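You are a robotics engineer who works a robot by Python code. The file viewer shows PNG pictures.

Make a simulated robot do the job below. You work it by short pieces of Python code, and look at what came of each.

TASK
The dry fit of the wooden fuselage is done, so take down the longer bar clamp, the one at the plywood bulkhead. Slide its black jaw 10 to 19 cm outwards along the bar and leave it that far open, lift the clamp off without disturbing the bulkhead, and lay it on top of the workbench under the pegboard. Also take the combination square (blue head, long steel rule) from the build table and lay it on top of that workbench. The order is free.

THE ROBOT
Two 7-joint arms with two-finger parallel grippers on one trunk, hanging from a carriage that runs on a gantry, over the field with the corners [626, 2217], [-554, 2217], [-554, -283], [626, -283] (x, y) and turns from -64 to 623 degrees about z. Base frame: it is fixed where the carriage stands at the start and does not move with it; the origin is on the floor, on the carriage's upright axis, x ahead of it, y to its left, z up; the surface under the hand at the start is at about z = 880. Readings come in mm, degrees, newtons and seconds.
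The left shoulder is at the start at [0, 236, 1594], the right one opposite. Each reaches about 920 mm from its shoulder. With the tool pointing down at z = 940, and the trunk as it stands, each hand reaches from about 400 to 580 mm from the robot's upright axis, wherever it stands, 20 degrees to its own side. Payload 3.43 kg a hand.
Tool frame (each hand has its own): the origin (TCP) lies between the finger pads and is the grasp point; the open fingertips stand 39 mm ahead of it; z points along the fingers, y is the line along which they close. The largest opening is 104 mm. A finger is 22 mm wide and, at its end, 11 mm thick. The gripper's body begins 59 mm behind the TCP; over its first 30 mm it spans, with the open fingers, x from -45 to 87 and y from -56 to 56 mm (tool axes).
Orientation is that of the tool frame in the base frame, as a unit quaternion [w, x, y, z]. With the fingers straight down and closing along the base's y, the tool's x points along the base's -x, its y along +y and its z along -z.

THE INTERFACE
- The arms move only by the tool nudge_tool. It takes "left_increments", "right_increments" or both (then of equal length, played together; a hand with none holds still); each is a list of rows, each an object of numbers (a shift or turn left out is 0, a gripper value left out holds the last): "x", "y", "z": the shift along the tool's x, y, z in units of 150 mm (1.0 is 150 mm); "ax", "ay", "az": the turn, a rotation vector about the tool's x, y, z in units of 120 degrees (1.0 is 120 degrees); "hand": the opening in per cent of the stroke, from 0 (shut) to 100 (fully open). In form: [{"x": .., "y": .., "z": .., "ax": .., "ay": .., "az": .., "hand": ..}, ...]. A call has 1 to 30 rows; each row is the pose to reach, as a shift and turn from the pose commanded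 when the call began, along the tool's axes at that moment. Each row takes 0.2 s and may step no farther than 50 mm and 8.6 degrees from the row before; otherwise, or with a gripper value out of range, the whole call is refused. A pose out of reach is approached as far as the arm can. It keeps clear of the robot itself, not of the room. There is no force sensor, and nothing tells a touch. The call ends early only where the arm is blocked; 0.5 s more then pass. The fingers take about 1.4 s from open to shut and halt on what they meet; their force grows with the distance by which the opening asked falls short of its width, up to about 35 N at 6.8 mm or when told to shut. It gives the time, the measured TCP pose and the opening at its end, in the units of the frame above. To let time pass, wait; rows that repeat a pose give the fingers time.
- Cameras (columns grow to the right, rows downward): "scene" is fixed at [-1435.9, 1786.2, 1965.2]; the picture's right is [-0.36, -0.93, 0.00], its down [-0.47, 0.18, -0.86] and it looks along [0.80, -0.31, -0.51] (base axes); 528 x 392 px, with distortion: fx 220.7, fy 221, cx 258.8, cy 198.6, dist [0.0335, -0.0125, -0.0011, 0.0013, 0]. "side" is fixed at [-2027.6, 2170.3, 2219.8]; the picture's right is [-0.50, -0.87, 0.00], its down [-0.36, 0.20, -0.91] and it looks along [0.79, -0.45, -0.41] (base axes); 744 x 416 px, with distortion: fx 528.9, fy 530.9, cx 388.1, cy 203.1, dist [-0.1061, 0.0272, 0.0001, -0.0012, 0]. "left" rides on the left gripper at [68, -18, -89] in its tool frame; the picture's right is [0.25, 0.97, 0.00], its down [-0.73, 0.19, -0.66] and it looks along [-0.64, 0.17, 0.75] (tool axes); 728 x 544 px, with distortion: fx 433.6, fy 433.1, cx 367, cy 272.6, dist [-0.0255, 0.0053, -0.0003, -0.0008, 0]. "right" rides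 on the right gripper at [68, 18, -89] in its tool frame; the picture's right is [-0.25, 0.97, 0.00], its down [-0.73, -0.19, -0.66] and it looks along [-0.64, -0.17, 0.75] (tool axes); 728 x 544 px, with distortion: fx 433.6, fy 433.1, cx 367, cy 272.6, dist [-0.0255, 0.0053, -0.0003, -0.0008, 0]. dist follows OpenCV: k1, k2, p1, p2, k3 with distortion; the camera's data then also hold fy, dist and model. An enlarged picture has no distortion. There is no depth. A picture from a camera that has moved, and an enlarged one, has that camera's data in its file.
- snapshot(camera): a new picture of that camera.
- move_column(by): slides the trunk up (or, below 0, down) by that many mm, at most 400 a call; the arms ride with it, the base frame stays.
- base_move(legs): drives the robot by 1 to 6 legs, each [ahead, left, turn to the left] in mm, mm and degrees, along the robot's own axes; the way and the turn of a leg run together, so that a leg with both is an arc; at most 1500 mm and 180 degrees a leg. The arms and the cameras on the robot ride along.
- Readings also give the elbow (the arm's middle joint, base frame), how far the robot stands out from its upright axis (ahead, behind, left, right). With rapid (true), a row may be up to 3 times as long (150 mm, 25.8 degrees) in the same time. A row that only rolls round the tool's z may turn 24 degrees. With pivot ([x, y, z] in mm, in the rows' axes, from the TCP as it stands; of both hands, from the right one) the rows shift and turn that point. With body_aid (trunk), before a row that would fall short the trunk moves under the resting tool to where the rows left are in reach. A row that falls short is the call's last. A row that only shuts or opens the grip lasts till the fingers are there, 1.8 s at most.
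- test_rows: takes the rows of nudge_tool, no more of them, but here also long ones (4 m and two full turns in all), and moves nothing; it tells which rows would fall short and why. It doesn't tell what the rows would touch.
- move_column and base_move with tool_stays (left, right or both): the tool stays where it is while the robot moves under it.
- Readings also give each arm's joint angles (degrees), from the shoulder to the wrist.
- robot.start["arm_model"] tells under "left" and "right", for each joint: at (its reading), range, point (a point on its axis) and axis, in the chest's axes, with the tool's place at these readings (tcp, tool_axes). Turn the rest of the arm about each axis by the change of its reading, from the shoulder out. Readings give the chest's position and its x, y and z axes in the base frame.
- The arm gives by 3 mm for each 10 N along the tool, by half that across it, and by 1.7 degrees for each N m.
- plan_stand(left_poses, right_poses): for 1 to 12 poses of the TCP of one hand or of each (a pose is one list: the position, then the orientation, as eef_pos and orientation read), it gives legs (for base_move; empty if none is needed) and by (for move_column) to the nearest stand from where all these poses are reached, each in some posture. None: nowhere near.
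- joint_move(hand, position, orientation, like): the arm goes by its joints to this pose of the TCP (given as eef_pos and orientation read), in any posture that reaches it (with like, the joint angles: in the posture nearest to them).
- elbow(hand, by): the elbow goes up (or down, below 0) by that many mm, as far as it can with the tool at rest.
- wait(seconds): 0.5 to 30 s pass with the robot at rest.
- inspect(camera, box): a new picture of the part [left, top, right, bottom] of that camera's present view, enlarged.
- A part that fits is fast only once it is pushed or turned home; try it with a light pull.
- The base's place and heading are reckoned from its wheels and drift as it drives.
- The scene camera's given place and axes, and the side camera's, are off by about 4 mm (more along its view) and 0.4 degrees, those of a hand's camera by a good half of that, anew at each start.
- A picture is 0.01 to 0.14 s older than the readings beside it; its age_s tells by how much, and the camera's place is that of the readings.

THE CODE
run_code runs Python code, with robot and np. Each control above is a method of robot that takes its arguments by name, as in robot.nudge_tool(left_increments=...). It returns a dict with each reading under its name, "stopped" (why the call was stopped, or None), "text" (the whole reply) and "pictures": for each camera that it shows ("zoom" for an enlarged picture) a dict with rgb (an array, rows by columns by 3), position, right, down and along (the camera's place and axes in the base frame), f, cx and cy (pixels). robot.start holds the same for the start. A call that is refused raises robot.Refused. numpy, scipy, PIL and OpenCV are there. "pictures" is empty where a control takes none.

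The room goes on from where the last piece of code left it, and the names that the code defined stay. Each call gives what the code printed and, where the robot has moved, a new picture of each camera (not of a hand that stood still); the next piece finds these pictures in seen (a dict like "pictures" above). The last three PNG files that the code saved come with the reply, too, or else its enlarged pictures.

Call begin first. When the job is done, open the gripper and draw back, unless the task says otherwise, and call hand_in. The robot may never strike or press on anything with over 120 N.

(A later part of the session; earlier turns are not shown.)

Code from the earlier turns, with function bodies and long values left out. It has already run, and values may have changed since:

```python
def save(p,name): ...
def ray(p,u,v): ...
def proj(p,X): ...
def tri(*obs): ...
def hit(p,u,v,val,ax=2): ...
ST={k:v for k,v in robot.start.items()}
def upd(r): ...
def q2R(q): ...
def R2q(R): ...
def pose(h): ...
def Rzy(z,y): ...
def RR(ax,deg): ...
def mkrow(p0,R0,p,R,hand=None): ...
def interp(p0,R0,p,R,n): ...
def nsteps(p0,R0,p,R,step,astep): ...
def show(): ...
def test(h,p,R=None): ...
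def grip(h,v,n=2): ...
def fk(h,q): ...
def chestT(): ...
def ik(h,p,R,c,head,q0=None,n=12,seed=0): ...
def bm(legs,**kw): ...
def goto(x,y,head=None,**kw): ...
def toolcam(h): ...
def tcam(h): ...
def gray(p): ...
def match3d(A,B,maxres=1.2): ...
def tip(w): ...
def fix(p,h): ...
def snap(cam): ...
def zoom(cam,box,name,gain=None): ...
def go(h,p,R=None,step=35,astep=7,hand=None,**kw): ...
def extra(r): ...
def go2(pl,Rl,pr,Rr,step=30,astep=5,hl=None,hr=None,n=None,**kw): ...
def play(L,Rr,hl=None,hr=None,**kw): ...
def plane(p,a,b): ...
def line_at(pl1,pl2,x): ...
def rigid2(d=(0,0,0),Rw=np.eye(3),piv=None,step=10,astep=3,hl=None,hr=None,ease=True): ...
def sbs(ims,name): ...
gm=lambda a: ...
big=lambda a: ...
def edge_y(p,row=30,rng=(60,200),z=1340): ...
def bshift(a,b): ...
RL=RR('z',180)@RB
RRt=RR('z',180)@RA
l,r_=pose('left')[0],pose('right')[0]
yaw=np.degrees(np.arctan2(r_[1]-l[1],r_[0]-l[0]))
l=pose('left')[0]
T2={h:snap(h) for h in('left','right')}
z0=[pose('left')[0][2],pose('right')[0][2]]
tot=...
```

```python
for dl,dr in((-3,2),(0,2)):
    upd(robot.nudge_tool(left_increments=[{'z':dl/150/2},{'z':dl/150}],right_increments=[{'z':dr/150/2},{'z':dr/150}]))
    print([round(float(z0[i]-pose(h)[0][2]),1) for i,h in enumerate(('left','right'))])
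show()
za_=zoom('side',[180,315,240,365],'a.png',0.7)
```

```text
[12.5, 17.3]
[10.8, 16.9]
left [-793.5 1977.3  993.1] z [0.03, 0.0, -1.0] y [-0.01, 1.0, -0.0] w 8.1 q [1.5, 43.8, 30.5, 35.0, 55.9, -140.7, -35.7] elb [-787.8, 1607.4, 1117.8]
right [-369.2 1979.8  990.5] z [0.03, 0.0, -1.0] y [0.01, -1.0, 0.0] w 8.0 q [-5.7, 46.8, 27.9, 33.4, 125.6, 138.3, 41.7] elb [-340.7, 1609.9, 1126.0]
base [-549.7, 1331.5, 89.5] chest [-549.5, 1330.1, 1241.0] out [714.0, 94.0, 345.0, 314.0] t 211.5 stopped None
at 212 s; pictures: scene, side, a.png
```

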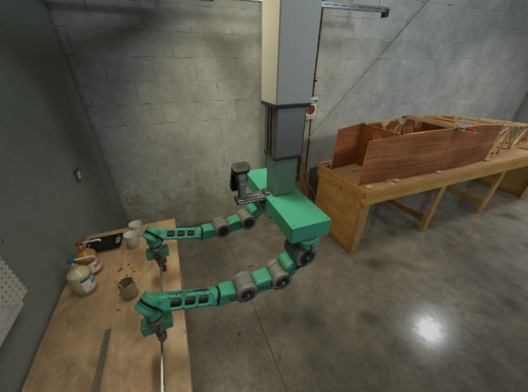

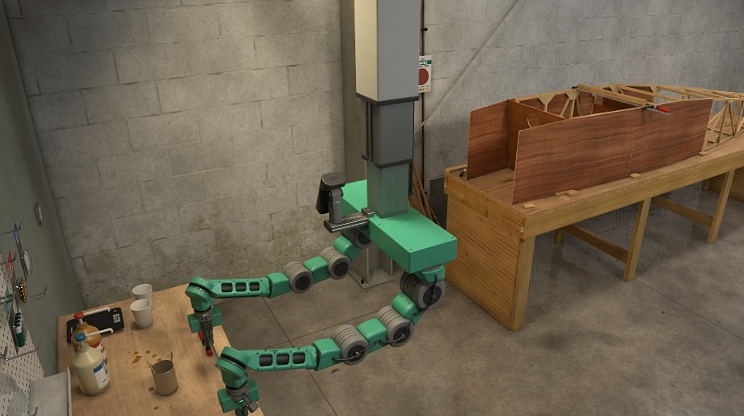

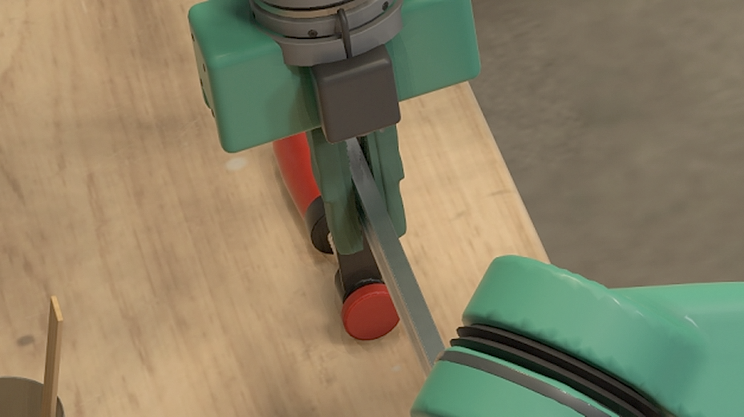

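```python
upd(robot.nudge_tool(right_increments=[{'z':-2/150},{'z':-4/150}]))
grip('right',35); show()
p,R=pose('right'); go('right',p+[0,0,80],R,step=12)
RhR=RR('x',90)@RRt; RhL=RR('x',90)@RL
go('right',[-260,1900,1070],RR('x',30)@RRt)
go('right',[-222,1880,1040],RR('x',65)@RRt)
go('right',[-222,1890,995],RhR,hand=50); show()
```

```text
left [-793.5 1977.7  993. ] z [0.02, 0.0, -1.0] y [-0.01, 1.0, -0.0] w 8.1 q [1.4, 43.9, 30.4, 35.0, 55.7, -140.6, -35.7] elb [-787.8, 1607.4, 1117.8]
right [-370.9 1977.8  986.8] z [0.04, 0.0, -1.0] y [0.01, -1.0, 0.0] w 37.1 q [-6.0, 45.7, 28.5, 33.8, 124.9, 138.6, 41.7] elb [-345.4, 1607.9, 1120.9]
base [-549.7, 1331.4, 89.5] chest [-549.6, 1330.0, 1240.9] out [712.0, 94.0, 345.0, 314.0] t 214.0 stopped None
!! None ['right hand out of reach, approached as far as the arm can: row 5 (row 5: joint 5 at its end (1 is at the shoulder); short by 10.0 mm and 6.0 degrees)']
Traceback (most recent call last):
  File "code56", line 7, in <module>
    go('right',[-222,1880,1040],RR('x',65)@RRt)
    ~~^^^^^^^^^^^^^^^^^^^^^^^^^^^^^^^^^^^^^^^^^
  File "code24", line 11, in go
    raise RuntimeError('short')
RuntimeError: short
at 219 s; pictures: scene, right, side
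```

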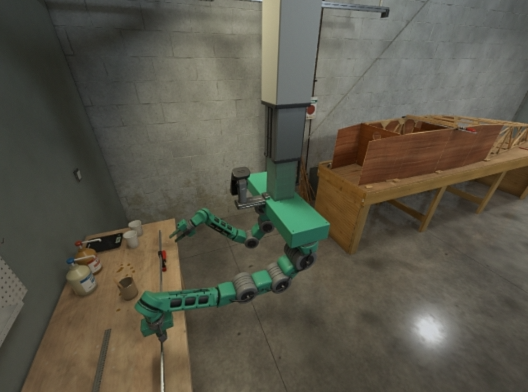

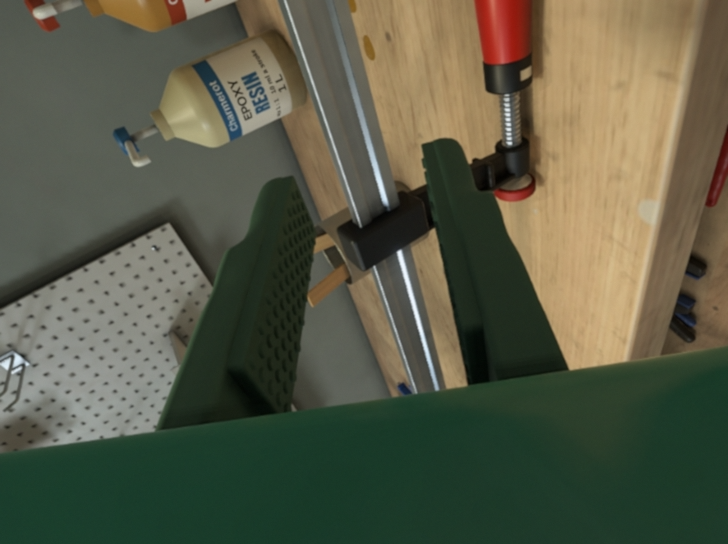

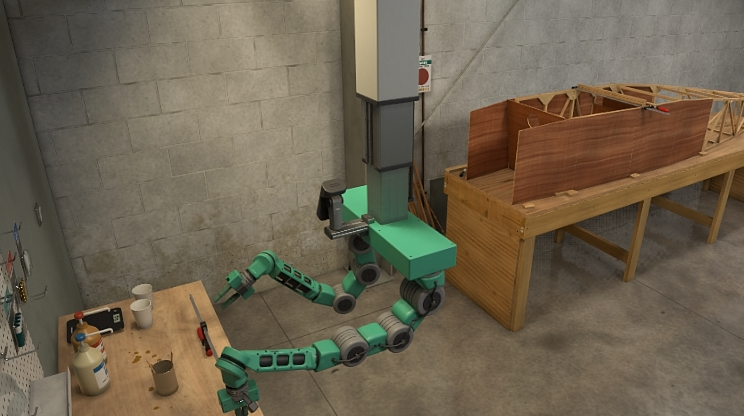

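```python
show()
c=ST['chest position']
q=[5,-20,30,95,20,-40,-80]
for nm,p,R in(('away',[-120,1760,1100],RR('x',60)@RRt),('pre',[-222,1890,995],RhR),('grasp',[-222,1967,995],RhR),('lift',[-222,1967,1020],RhR),('60',[-222,1975,1010],RR('x',60)@RRt),('30',[-222,1975,980],RR('x',30)@RRt),('0',[-222,1975,950],RRt),('0low',[-222,1975,903],RRt)):
    o=ik('right',p,R,c,89.5,q0=q,n=1)
    if o: q=o[0][0]; print(nm,q,o[0][1][3])
    else: print(nm,None)
```

```text
left [-793.5 1977.7  993. ] z [0.02, 0.0, -1.0] y [-0.01, 1.0, -0.0] w 8.1 q [1.5, 44.6, 35.8, 29.6, 57.3, -142.3, -34.4] elb [-792.4, 1610.6, 1111.6]
right [-230.1 1882.1 1044.3] z [-0.0, 0.85, -0.53] y [-0.0, -0.53, -0.85] w 37.1 q [12.6, -9.2, 35.1, 107.0, 164.8, 90.1, 53.8] elb [-296.9, 1408.1, 928.7]
base [-549.7, 1331.4, 89.5] chest [-550.7, 1330.8, 1216.2] out [709.0, 104.0, 345.0, 414.0] t 219.2 stopped None
away [  37.9  -15.2   39.3  119.1   67.7 -109.1  -76.7] [-278.7 1374.3  927.9]
pre [  14.5  -25.5   33.1  100.3   47.8  -26.8 -121.8] [-317.6 1318.2  914.9]
grasp [  11.9   -9.4   29.    87.9   42.2  -24.7 -117.7] [-301.2 1390.8  917. ]
lift [  11.9   -8.6   29.7   90.1   38.4  -28.2 -111.7] [-300.  1396.3  919. ]
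60 [ 10.9   4.5  29.5  89.3  32.2 -75.7 -79.3] [-288.3 1460.5  941.9]
30 [   9.3   24.    24.7   74.8   43.  -114.9  -60.1] [-278.9 1537.6  989.8]
0 [   7.7   49.5   14.8   45.    54.6 -140.8  -43.6] [-274.3 1611.  1075.2]
0low [   7.7   47.2   14.1   42.8   47.9 -131.3  -50.3] [-275.2 1604.5 1061.7]
at 219 s; pictures: none, as the robot has not moved
```

```python
Raway=RR('z',-45)@RR('x',50)@RRt; paway=[30,1690,1080]
go('right',[-200,1850,1070],RR('z',-15)@RR('x',50)@RRt)
test('right',paway,Raway)
go('right',paway,Raway); show()
sol=ik('right',paway,Raway,ST['chest position'],89.5,q0=[40,-10,35,100,35,-100,-70],n=1); print(sol[0][0])
r=upd(robot.joint_move(hand='right',position=paway,orientation=R2q(Raway),like=[float(x) for x in sol[0][0]])); print(extra(r)); show()
```

```text
every row is in reach
left [-793.5 1977.6  993. ] z [0.02, 0.0, -1.0] y [-0.01, 1.0, -0.0] w 8.1 q [1.5, 44.6, 35.8, 29.7, 57.3, -142.3, -34.4] elb [-792.4, 1610.6, 1111.6]
right [  29.3 1690.6 1082.2] z [0.54, 0.54, -0.64] y [-0.45, -0.46, -0.77] w 37.1 q [42.5, -13.1, 44.4, 111.8, 140.6, 114.1, 53.3] elb [-262.5, 1386.9, 941.5]
base [-549.7, 1331.4, 89.5] chest [-550.7, 1330.7, 1216.2] out [709.0, 115.0, 345.0, 613.0] t 222.7 stopped None
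[  42.5   -9.1   38.1  115.4   37.1 -116.   -50.2]
Traceback (most recent call last):
  File "code58", line 7, in <module>
    r=upd(robot.joint_move(hand='right',position=paway,orientation=R2q(Raway),like=[float(x) for x in sol[0][0]])); print(extra(r)); show()
          ~~~~~~~~~~~~~~~~^^^^^^^^^^^^^^^^^^^^^^^^^^^^^^^^^^^^^^^^^^^^^^^^^^^^^^^^^^^^^^^^^^^^^^^^^^^^^^^^^^^^^^^
Refused: it found no way there; nothing moved
at 223 s; pictures: scene, right, side
```

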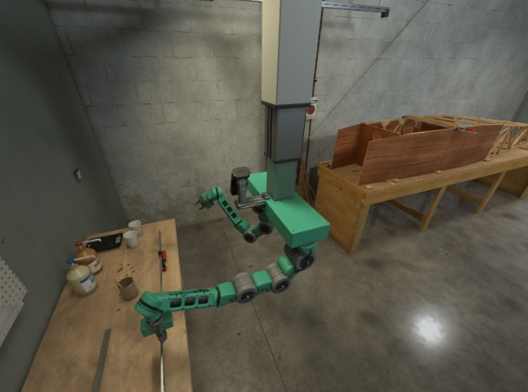

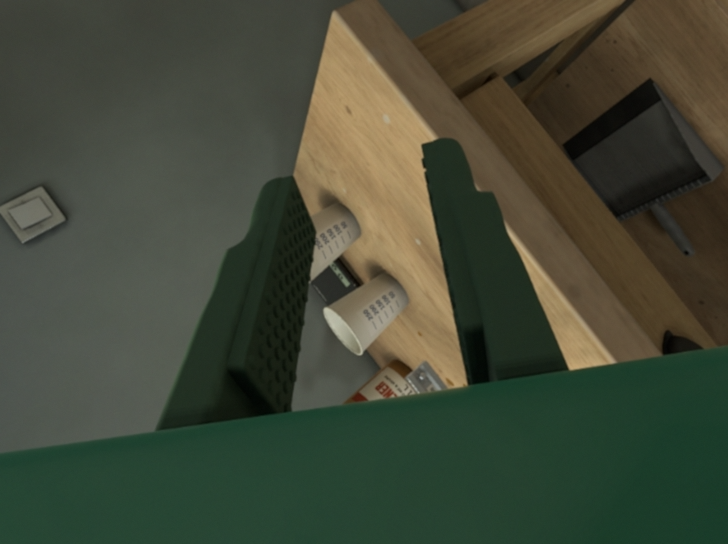

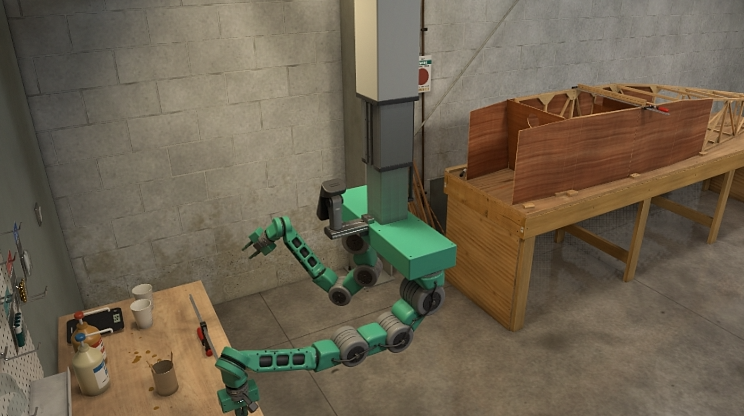

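```python
def wfk(h,q):
    c,Rc=chestT(); pts,t,R=fk(h,q); return c+Rc@t,Rc@R,(Rc@pts.T).T+c
qs=[[50,-20,35,100,135,50,50],[50,-20,35,95,100,5,0],[50,-20,35,95,50,-25,-90],[35,-20,35,100,45,-45,-105]]
prev=np.array(ST['right_joint angles'])
for q in qs:
    print([wfk('right',prev+(np.array(q)-prev)*t)[0] for t in(.33,.66,1)]); prev=np.array(q)
```

```text
[array([  98.3, 1670.4, 1049.5]), array([ 147.6, 1650.2, 1023.6]), array([ 176.6, 1637.7,  997. ])]
[array([ 184.2, 1640.5, 1039.1]), array([ 173.9, 1660.9, 1070.7]), array([ 150.4, 1695.6, 1081.7])]
[array([ 129.9, 1719.7, 1082.7]), array([ 114.4, 1741.6, 1063. ]), array([ 109.1, 1752.9, 1026. ])]
[array([  61.2, 1790.9, 1022.7]), array([  11.4, 1821.3, 1018.1]), array([ -40.5, 1845. , 1012.3])]
at 223 s; pictures: none, as the robot has not moved
```

```python
for q in qs:
    p,R,_=wfk('right',q)
    r=upd(robot.joint_move(hand='right',position=[float(x) for x in p],orientation=R2q(R),like=[float(x) for x in q])); print(extra(r),ST['right_joint angles'],ST['right_eef_pos'],ST['left_eef_pos'])
go('right',[-222,1880,995],RhR,hand=50); show()
```

```text
[] [50.0, -24.6, 39.2, 92.7, 131.9, 42.5, 58.9] [176.8, 1638.5, 997.0] [-793.5, 1977.7, 993.0]
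[] [50.1, -24.2, 43.0, 90.5, 93.6, 4.8, 6.4] [151.0, 1694.6, 1123.9] [-793.5, 1977.6, 993.0]
[] [50.2, -13.2, 22.2, 102.2, 48.6, -26.1, -87.7] [110.9, 1750.9, 1065.1] [-793.5, 1977.7, 993.0]
[] [34.9, -14.1, 24.4, 106.4, 44.0, -46.4, -102.8] [-40.0, 1844.6, 1055.3] [-793.5, 1977.7, 993.0]
left [-793.5 1977.7  993. ] z [0.03, 0.0, -1.0] y [-0.01, 1.0, 0.0] w 8.1 q [1.5, 45.8, 19.7, 44.2, 56.7, -141.5, -35.1] elb [-792.6, 1612.2, 1112.4]
right [-220.8 1879.   995.3] z [-0.0, 1.0, -0.01] y [-0.0, -0.01, -1.0] w 51.3 q [15.3, -18.6, 14.2, 108.3, 55.0, -24.5, -130.7] elb [-322.2, 1300.6, 944.5]
base [-549.7, 1331.4, 89.5] chest [-550.3, 1330.6, 1259.7] out [709.0, 127.0, 346.0, 423.0] t 232.3 stopped None
at 232 s; pictures: scene, right, side
```

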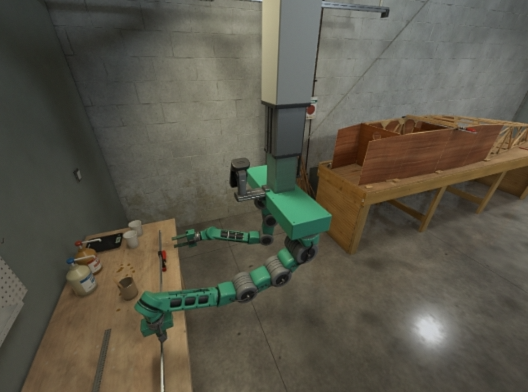

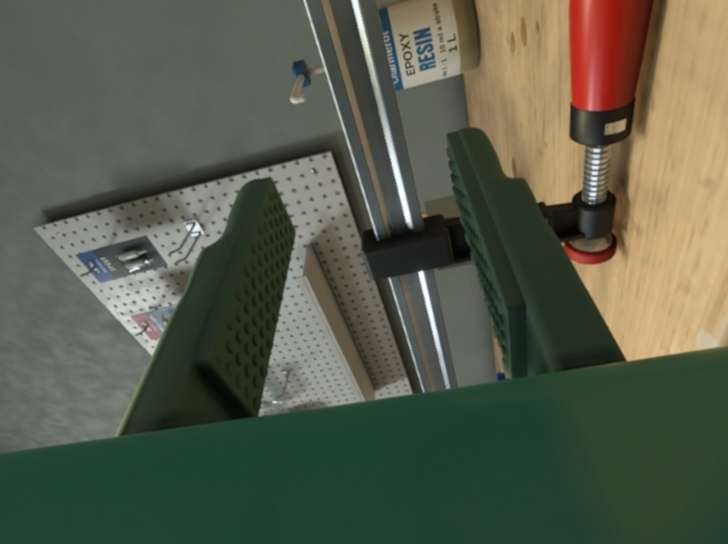

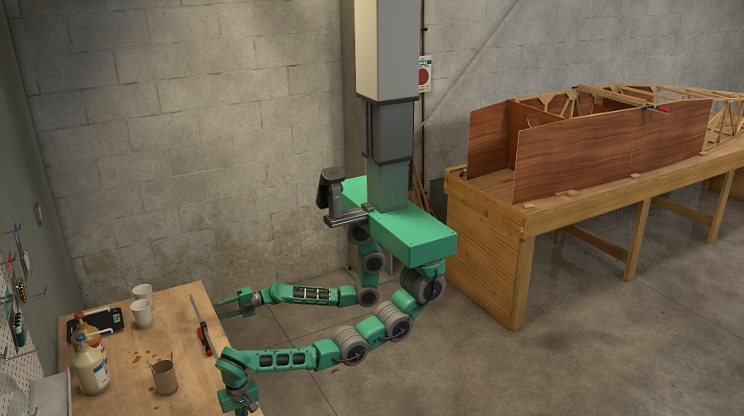

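```python
U1=zoom('right',[260,0,540,300],'a.png',0.7)
go('right',[-222,1915,1025],RhR,step=15)
U2=zoom('right',[320,0,600,300],'b.png',0.7); show()
```

```text
left [-793.5 1977.6  993. ] z [0.03, 0.0, -1.0] y [-0.01, 1.0, 0.0] w 8.1 q [1.5, 45.8, 19.7, 44.2, 56.7, -141.5, -35.1] elb [-792.6, 1612.2, 1112.4]
right [-225.5 1916.  1023.7] z [-0.0, 1.0, 0.0] y [0.0, 0.0, -1.0] w 51.3 q [13.4, -13.6, 18.0, 103.4, 45.9, -25.9, -120.7] elb [-310.4, 1340.0, 944.2]
base [-549.7, 1331.4, 89.5] chest [-550.3, 1330.5, 1259.7] out [709.0, 110.0, 346.0, 420.0] t 233.6 stopped None
at 234 s; pictures: scene, right, side, a.png, b.png
```

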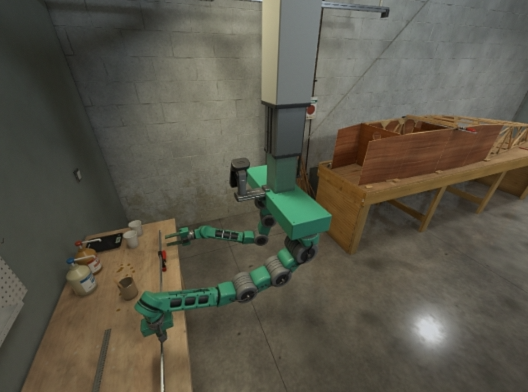

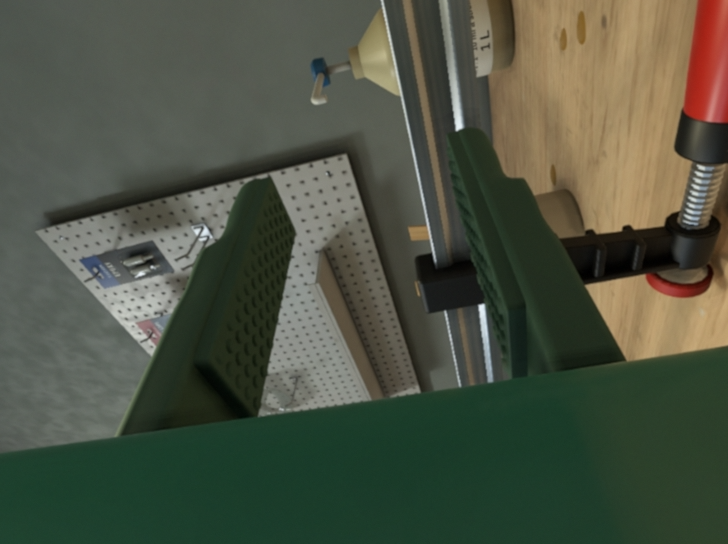

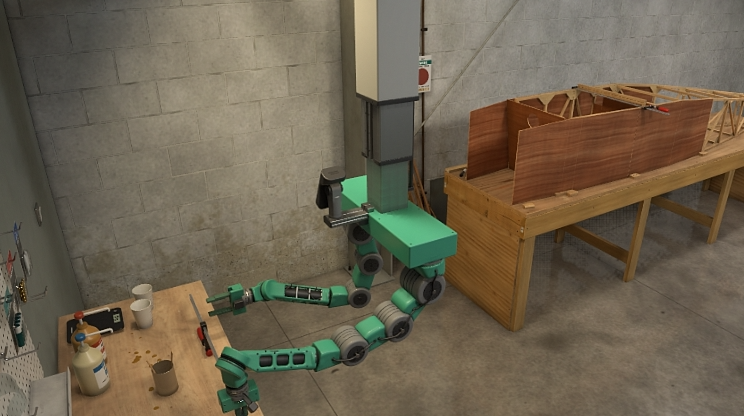

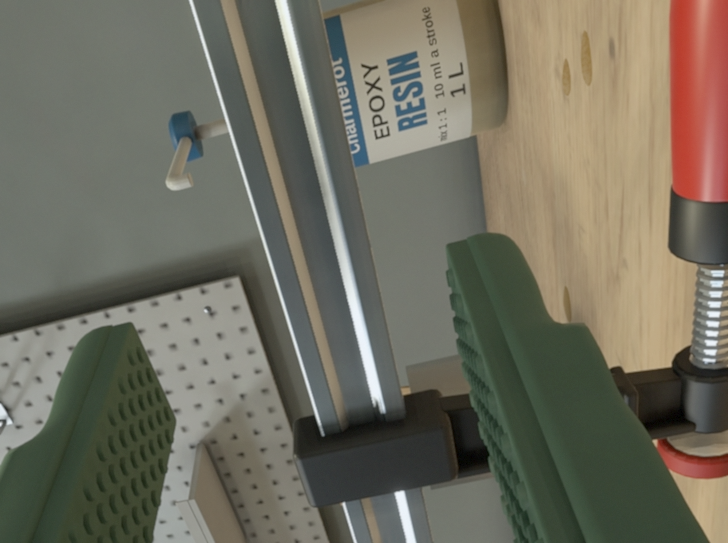

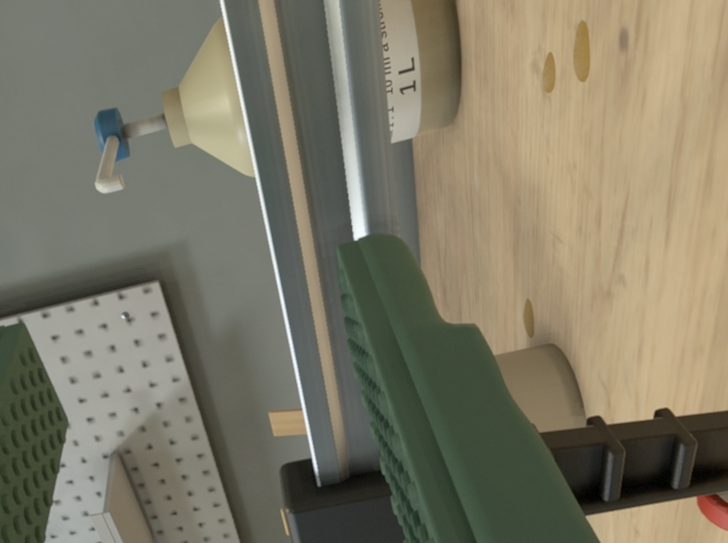

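```python
a=plane(U1,(189,0),(321,434));b=plane(U2,(221,0),(318,484)); print('top edge',[line_at(a,b,x) for x in(-222,-290)])
a=plane(U1,(320,0),(404,418));b=plane(U2,(374,0),(390,130)); print('bottom edge',[line_at(a,b,x) for x in(-190,-222)])
print('on y=1976.5',hit(U1,250,200,1976.5,1),hit(U1,360,200,1976.5,1),hit(U2,261,200,1976.5,1),hit(U2,385,100,1976.5,1))
print('jaw',tri((U1,321,434),(U2,318,484)))
```

```text
top edge [array([-222. , 1978.2, 1008.1]), array([-290. , 1977.2, 1008.3])]
bottom edge [array([-190. , 1985. ,  981.4]), array([-222. , 1975.3,  981.7])]
on y=1976.5 [-216.8 1976.5 1007.8] [-223.7 1976.5  981.8] [-216.  1976.5 1008.1] [-203.7 1976.5  982.4]
jaw (array([-286.2, 1969.6, 1007.7]), [0.9, 0.9])
at 234 s; pictures: none, as the robot has not moved
```

```python
go('right',[-222,1930,995],RhR,step=12); go('right',[-222,1960,995],RhR,step=8); go('right',[-222,1967.5,995],RhR,step=4); show()
U3=zoom('right',[240,60,520,300],'a.png',0.7)
```

```text
left [-793.5 1977.7  993. ] z [0.03, 0.0, -1.0] y [-0.01, 1.0, 0.0] w 8.1 q [1.5, 45.8, 19.7, 44.1, 56.8, -141.5, -35.0] elb [-792.6, 1612.2, 1112.4]
right [-219.4 1966.9  996.6] z [-0.0, 1.0, -0.0] y [-0.0, -0.0, -1.0] w 51.3 q [12.5, -3.1, 14.1, 92.3, 50.0, -21.6, -127.5] elb [-300.6, 1384.7, 947.4]
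base [-549.7, 1331.4, 89.5] chest [-550.3, 1330.7, 1259.7] out [709.0, 94.0, 346.0, 425.0] t 236.9 stopped None
at 237 s; pictures: scene, right, side, a.png
```

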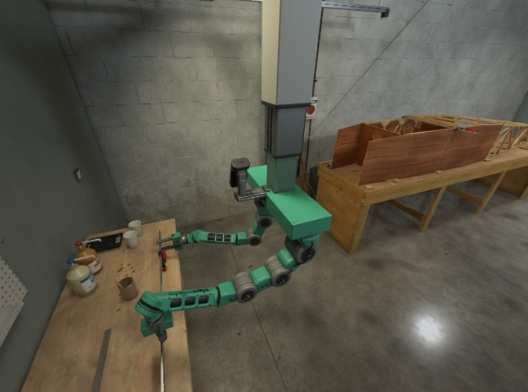

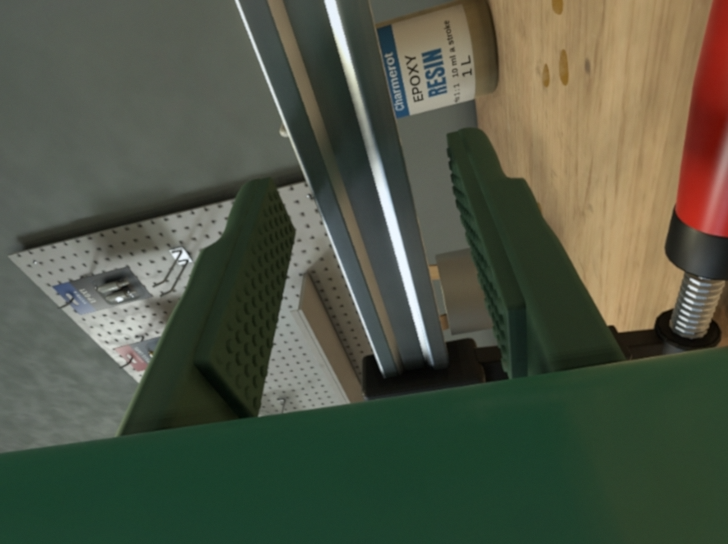

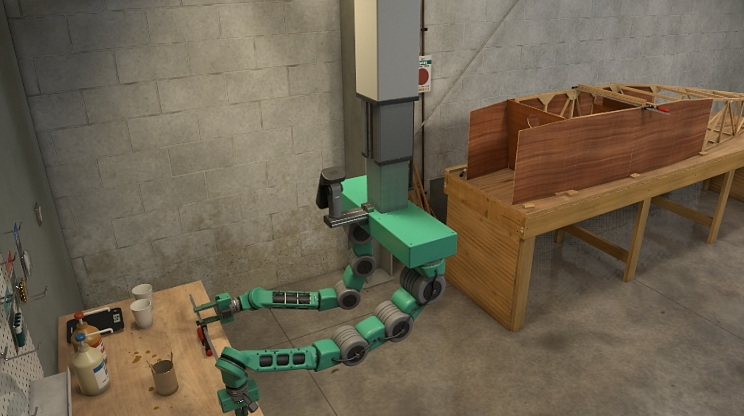

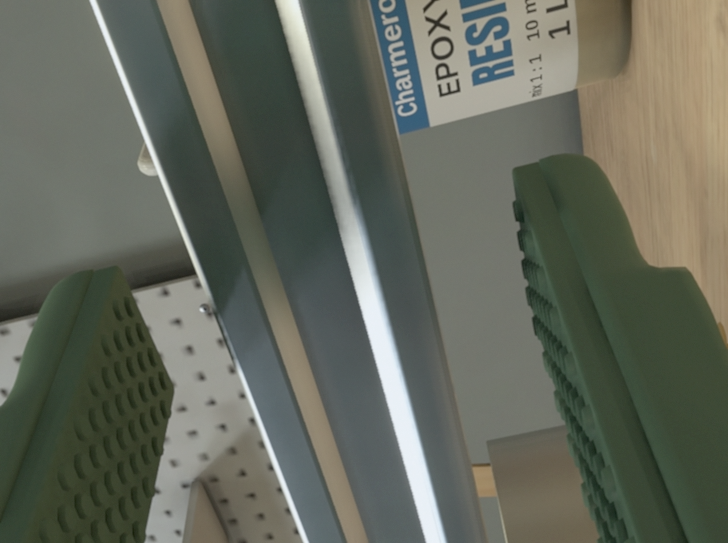

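```python
for yy in(1972,1976.5,1981):
    print(yy,hit(U3,90,0,yy,1),hit(U3,369,0,yy,1),hit(U3,304,540,yy,1),hit(U3,484,540,yy,1))
a=plane(U1,(189,0),(321,434));b=plane(U3,(90,0),(304,540)); print('top edge',[line_at(a,b,x) for x in(-222,-290)])
tp=hit(U3,90,0,1976.5,1)[2];bt=hit(U3,369,0,1976.5,1)[2]; dz=(tp+bt)/2-pose('right')[0][2]; print(dz)
```

```text
1972 [-170.6 1972.  1007. ] [-177.3 1972.   981.6] [-244.5 1972.  1007.2] [-251.1 1972.   982.4]
1976.5 [-171.5 1976.5 1008.3] [-178.5 1976.5  981.7] [-248.7 1976.5 1008.5] [-255.7 1976.5  982.5]
1981 [-172.4 1981.  1009.6] [-179.7 1981.   981.9] [-253.  1981.  1009.8] [-260.3 1981.   982.7]
top edge [array([-222. , 1972.3, 1007.2]), array([-290. , 1973.1, 1007.6])]
-1.5785476761922155
at 237 s; pictures: none, as the robot has not moved
```

```python
upd(robot.nudge_tool(right_increments=[{'y':1.6/150,'z':-0.5/150,'hand':31}]*3)); grip('right',0,3); show()
U4=zoom('right',[240,60,520,300],'a.png',0.7)
za_=zoom('side',[180,290,250,360],'b.png',0.7)
```

```text
left [-793.5 1977.6  993. ] z [0.03, 0.0, -1.0] y [-0.01, 1.0, 0.0] w 8.1 q [1.5, 45.8, 19.7, 44.2, 56.7, -141.5, -35.0] elb [-792.6, 1612.2, 1112.4]
right [-220.2 1968.   996.1] z [0.0, 1.0, 0.0] y [-0.0, 0.0, -1.0] w 25.7 q [12.3, -3.1, 13.7, 92.3, 50.2, -20.7, -128.3] elb [-304.6, 1387.1, 945.6]
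base [-549.7, 1331.4, 89.5] chest [-550.3, 1330.6, 1259.7] out [709.0, 94.0, 346.0, 424.0] t 239.1 stopped None
at 239 s; pictures: scene, right, side, a.png, b.png
```

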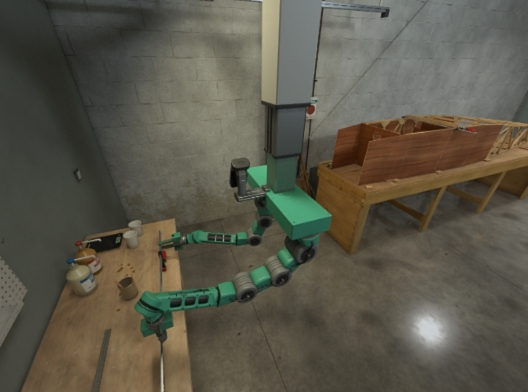

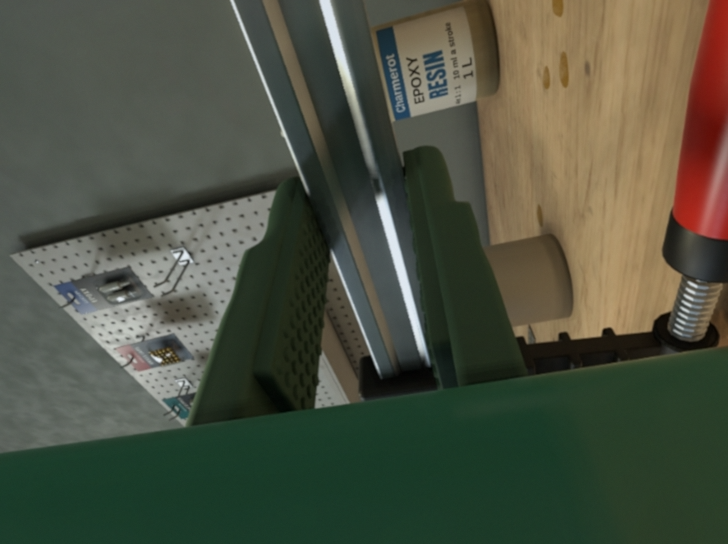

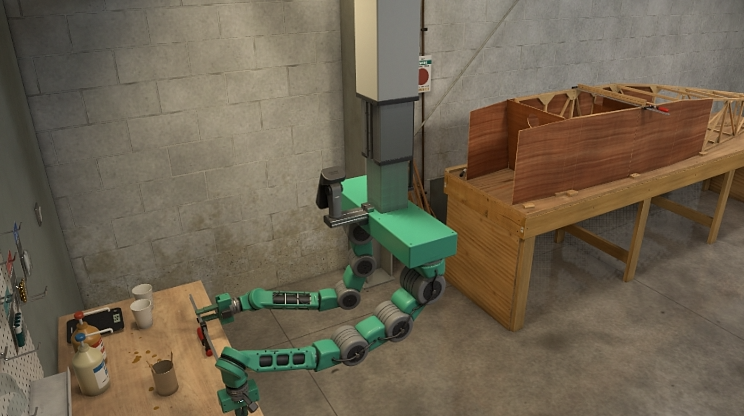

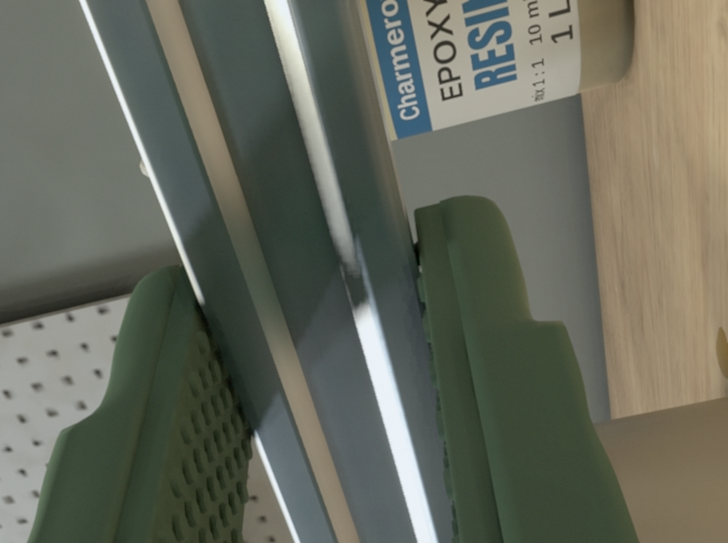

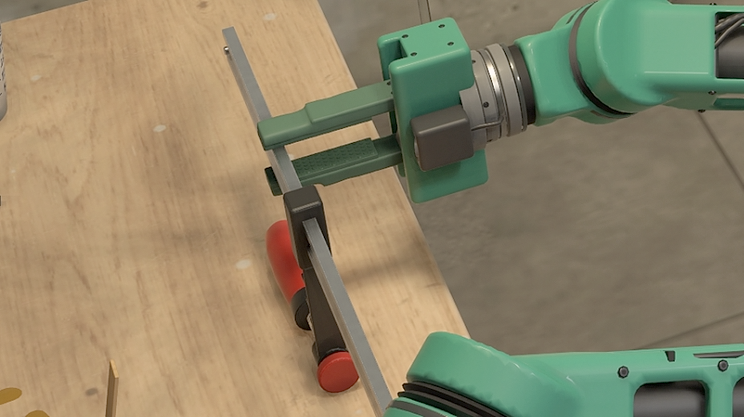

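```python
upd(robot.nudge_tool(left_increments=[{'z':-2/150},{'z':-4/150}]))
grip('left',35); show()
p,R=pose('left'); go('left',p+[0,0,70],R,step=12)
go('left',[-830,1900,1070],RR('x',30)@RL)
go('left',[-850,1885,1040],RR('x',65)@RL)
go('left',[-850,1895,995],RhL,hand=50); show()
V1=zoom('left',[230,0,510,300],'a.png',0.7)
```

```text
left [-797.6 1976.7  991.2] z [0.04, -0.0, -1.0] y [-0.01, 1.0, -0.0] w 36.8 q [1.8, 45.3, 20.1, 44.3, 57.4, -141.8, -35.0] elb [-792.4, 1607.5, 1116.0]
right [-220.6 1968.5  995.6] z [0.0, 1.0, 0.0] y [0.0, 0.0, -1.0] w 25.7 q [12.3, -3.1, 13.8, 92.3, 50.1, -20.7, -128.2] elb [-301.4, 1386.5, 947.6]
base [-549.7, 1331.4, 89.5] chest [-550.3, 1330.4, 1259.7] out [708.0, 94.0, 348.0, 424.0] t 241.7 stopped None
left [-851.1 1893.6  996.2] z [0.01, 1.0, 0.0] y [-0.0, 0.0, 1.0] w 51.5 q [11.0, -13.7, 7.0, 111.2, 43.3, -20.8, -121.2] elb [-781.2, 1310.4, 939.6]
right [-220.6 1968.5  995.6] z [0.0, 1.0, 0.0] y [0.0, 0.0, -1.0] w 25.7 q [12.3, -3.1, 13.8, 92.3, 50.1, -20.7, -128.2] elb [-304.5, 1385.8, 944.3]
base [-549.7, 1331.4, 89.5] chest [-550.3, 1330.4, 1259.7] out [664.0, 109.0, 399.0, 424.0] t 247.7 stopped None
at 248 s; pictures: scene, left, side, a.png
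```

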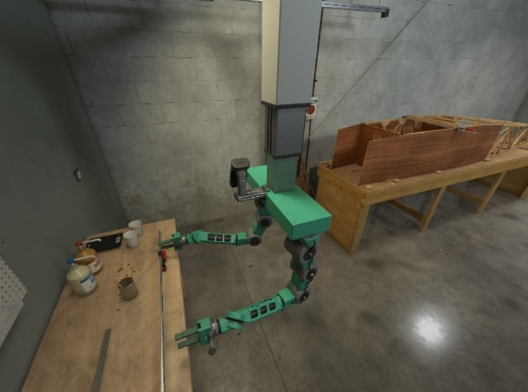

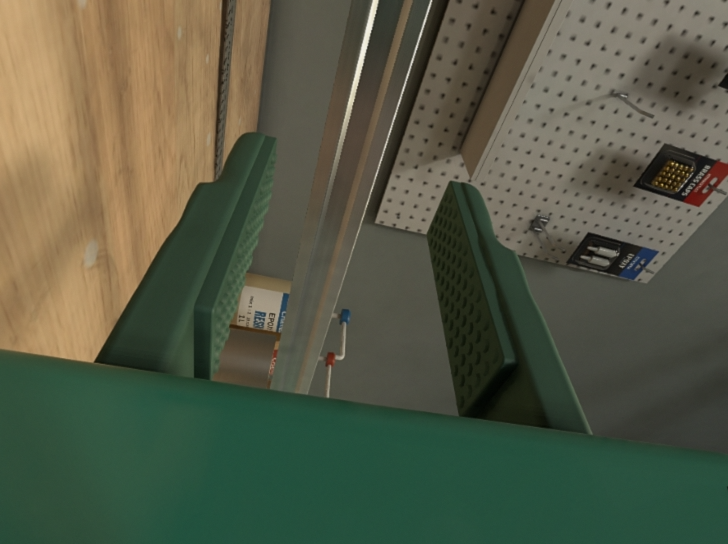

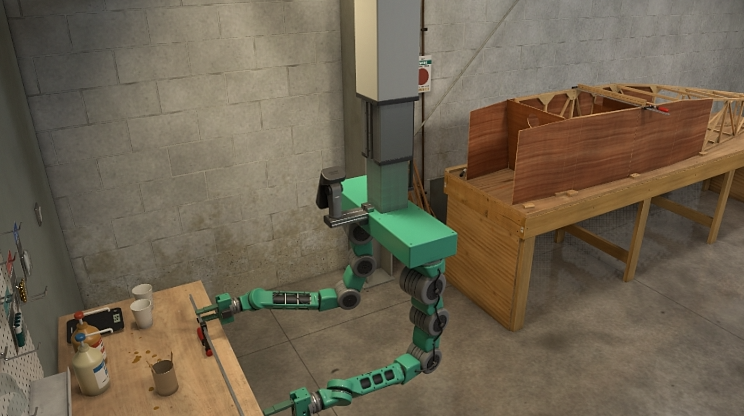

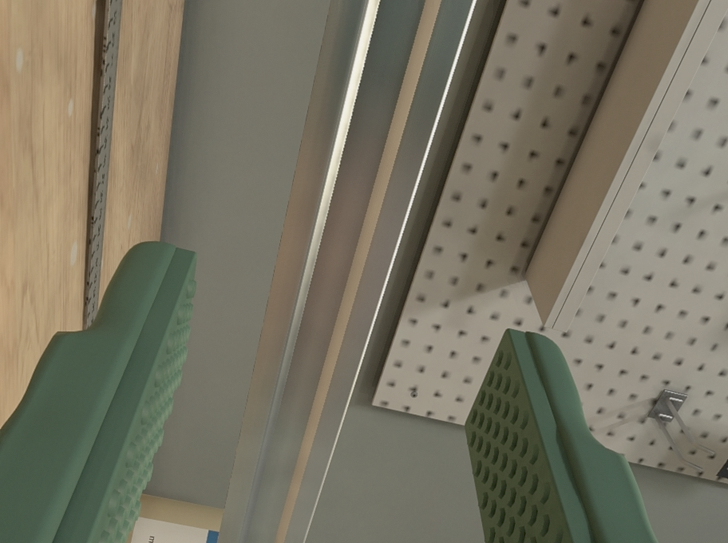

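```python
for yy in(1969,1973,1977):
    print(yy,hit(V1,478,0,yy,1),hit(V1,331,0,yy,1),hit(V1,305,540,yy,1),hit(V1,220,540,yy,1))
go('left',[-850,1930,995],RhL,step=12); go('left',[-850,1957,995],RhL,step=8); show()
V2=zoom('left',[220,40,500,300],'a.png',0.7)
```

```text
1969 [-899.5 1969.  1007.6] [-892.6 1969.   981.7] [-755.9 1969.  1006.6] [-749.3 1969.   981.9]
1973 [-899.  1973.  1008.3] [-891.9 1973.   981.7] [-751.9 1973.  1007.3] [-745.2 1973.   982. ]
1977 [-898.5 1977.  1009. ] [-891.3 1977.   981.8] [-748.  1977.  1007.9] [-741.2 1977.   982. ]
left [-850.3 1956.3  992.5] z [-0.0, 1.0, -0.0] y [0.01, 0.0, 1.0] w 51.5 q [9.0, -3.1, 7.6, 99.4, 36.7, -19.0, -116.4] elb [-791.7, 1372.8, 943.2]
right [-220.6 1968.5  995.7] z [0.0, 1.0, 0.0] y [0.0, 0.0, -1.0] w 25.7 q [12.3, -3.1, 13.8, 92.3, 50.1, -20.7, -128.2] elb [-304.5, 1385.8, 944.3]
base [-549.7, 1331.4, 89.5] chest [-550.3, 1330.5, 1259.7] out [664.0, 94.0, 398.0, 424.0] t 250.2 stopped None
at 250 s; pictures: scene, left, side, a.png
```

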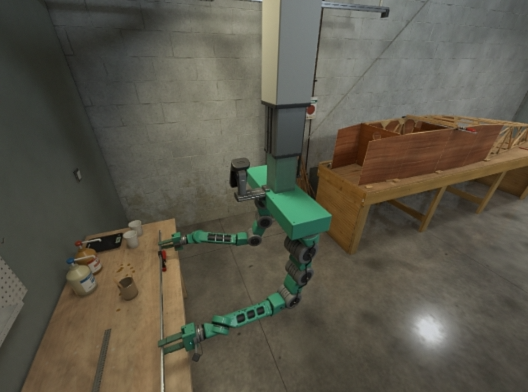

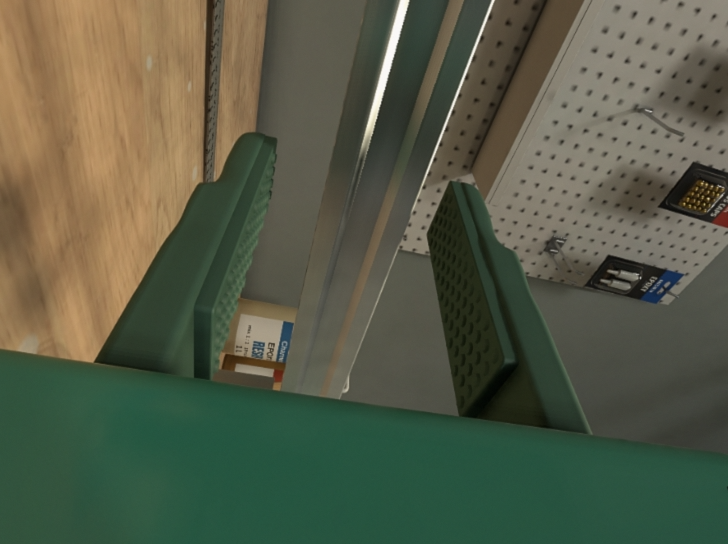

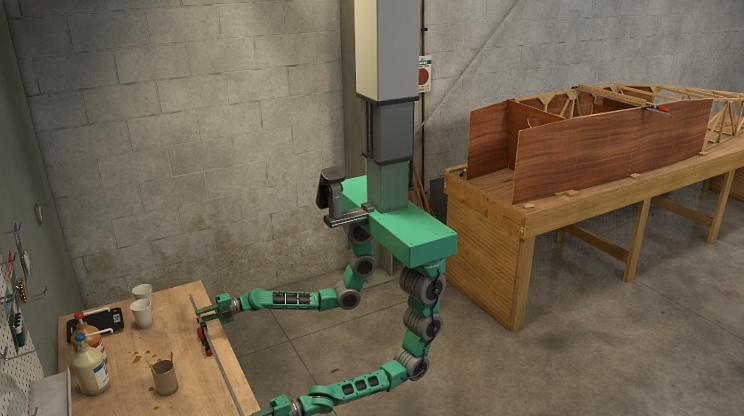

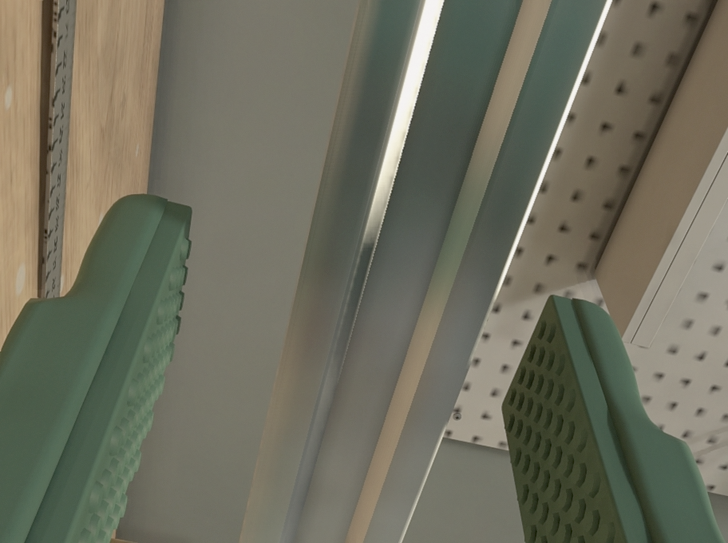

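```python
for yy in(1969,1973,1977):
    print(yy,hit(V2,613,0,yy,1),hit(V2,360,0,yy,1),hit(V2,402,540,yy,1),hit(V2,240,540,yy,1))
go('left',[-850,1964.5,994.8],RhL,step=3); show()
```

```text
1969 [-901.4 1969.  1006.5] [-894.9 1969.   981.2] [-821.1 1969.  1005.9] [-814.6 1969.   980.9]
1973 [-900.7 1973.  1007.6] [-894.  1973.   981.3] [-817.3 1973.  1007. ] [-810.6 1973.   981. ]
1977 [-900.1 1977.  1008.7] [-893.2 1977.   981.5] [-813.6 1977.  1008.1] [-806.6 1977.   981.1]
left [-850.5 1965.4  995.9] z [0.0, 1.0, 0.0] y [0.0, -0.0, 1.0] w 51.5 q [9.1, -1.4, 7.2, 98.0, 39.0, -18.8, -118.6] elb [-792.9, 1380.1, 941.4]
right [-220.6 1968.4  995.6] z [0.0, 1.0, 0.0] y [0.0, 0.0, -1.0] w 25.7 q [12.3, -3.1, 13.8, 92.3, 50.2, -20.7, -128.3] elb [-304.5, 1385.8, 944.3]
base [-549.7, 1331.4, 89.5] chest [-550.3, 1330.4, 1259.7] out [664.0, 94.0, 398.0, 424.0] t 251.3 stopped None
at 251 s; pictures: scene, left, side
```

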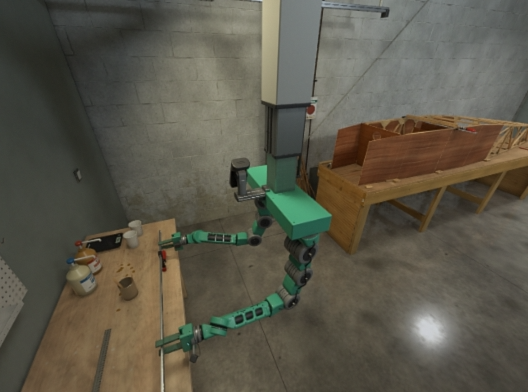

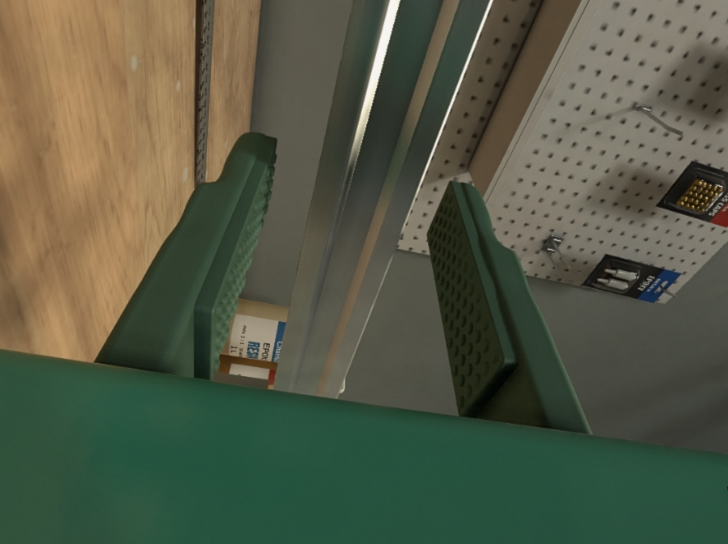

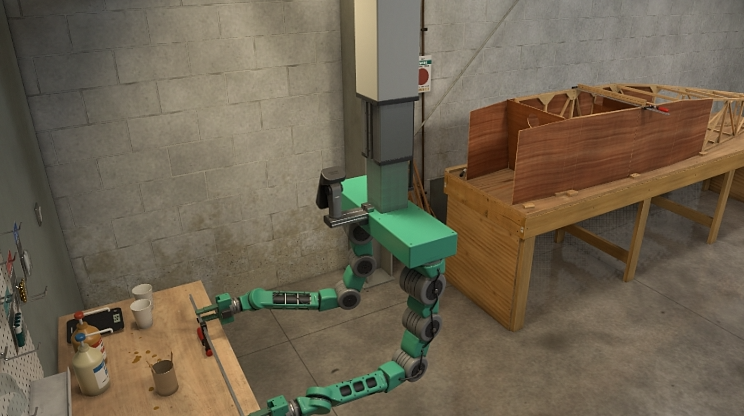

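```python
upd(robot.nudge_tool(left_increments=[{'y':-1.5/150,'hand':31}]*3)); grip('left',0,3); show()
W0={h:snap(h) for h in('left','right')}
rigid2([0,0,15],step=3); show()
def barpt():
    return np.mean([pose(h)[0]+pose(h)[1][:,2]*12 for h in('left','right')],0)
def zbar(th): return 880+15+104*np.cos(np.radians(th))+14
def roll(th0,th1,dy=0,astep=2.5):
    l0=pose('left');r0=pose('right');piv=barpt(); n=int(np.ceil((th1-th0)/astep)); assert n<=30
    def path(x):
        o=[]
        for t in np.arange(1,n+1)/n:
            th=th0+(th1-th0)*t; Rw=RR('x',-(th-th0)); o.append((piv+Rw@(x[0]-piv)+[0,dy*t,zbar(th)-zbar(th0)],Rw@x[1]))
        return o
    return play(path(l0),path(r0))
roll(0,40); show(); print(barpt(),zbar(40))
za_=zoom('side',[180,290,280,400],'b.png',0.7)
```

```text
left [-849.5 1966.   995.6] z [0.01, 1.0, 0.0] y [0.0, -0.0, 1.0] w 26.0 q [8.9, -1.4, 7.2, 97.9, 38.6, -18.6, -118.3] elb [-796.5, 1381.6, 940.2]
right [-220.6 1968.4  995.6] z [0.0, 1.0, 0.0] y [0.0, 0.0, -1.0] w 25.7 q [12.3, -3.1, 13.7, 92.3, 50.2, -20.7, -128.3] elb [-301.9, 1386.7, 948.4]
base [-549.7, 1331.4, 89.5] chest [-550.3, 1330.5, 1259.7] out [664.0, 94.0, 397.0, 424.0] t 253.7 stopped None
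left [-849.4 1961.5 1002.5] z [0.01, 1.0, -0.01] y [-0.0, 0.01, 1.0] w 26.0 q [9.0, -2.2, 8.6, 98.7, 35.9, -20.8, -113.9] elb [-794.7, 1379.3, 941.8]
right [-221.2 1964.2 1006.8] z [-0.0, 1.0, -0.01] y [0.01, -0.01, -1.0] w 25.7 q [12.3, -3.8, 15.9, 92.9, 46.2, -22.9, -123.4] elb [-303.7, 1388.2, 948.7]
base [-549.7, 1331.4, 89.5] chest [-550.3, 1328.5, 1260.6] out [661.0, 94.0, 398.0, 424.0] t 255.1 stopped None
left [-849.3 1964.6  992.7] z [0.0, 0.77, -0.64] y [-0.0, 0.64, 0.77] w 26.0 q [8.0, 6.5, 22.2, 91.1, 30.5, -82.9, -73.3] elb [-803.6, 1459.9, 974.1]
right [-220.7 1968.5  990.2] z [-0.0, 0.77, -0.64] y [0.0, -0.64, -0.77] w 25.7 q [11.0, 3.8, 31.3, 82.5, 32.6, -80.9, -77.8] elb [-284.4, 1460.8, 985.1]
base [-549.7, 1331.4, 89.5] chest [-550.1, 1328.2, 1260.6] out [674.0, 94.0, 398.0, 424.0] t 258.8 stopped None
[-535.  1975.8  983.8] 988.6686220843737
at 259 s; pictures: scene, right, left, side, b.png
```

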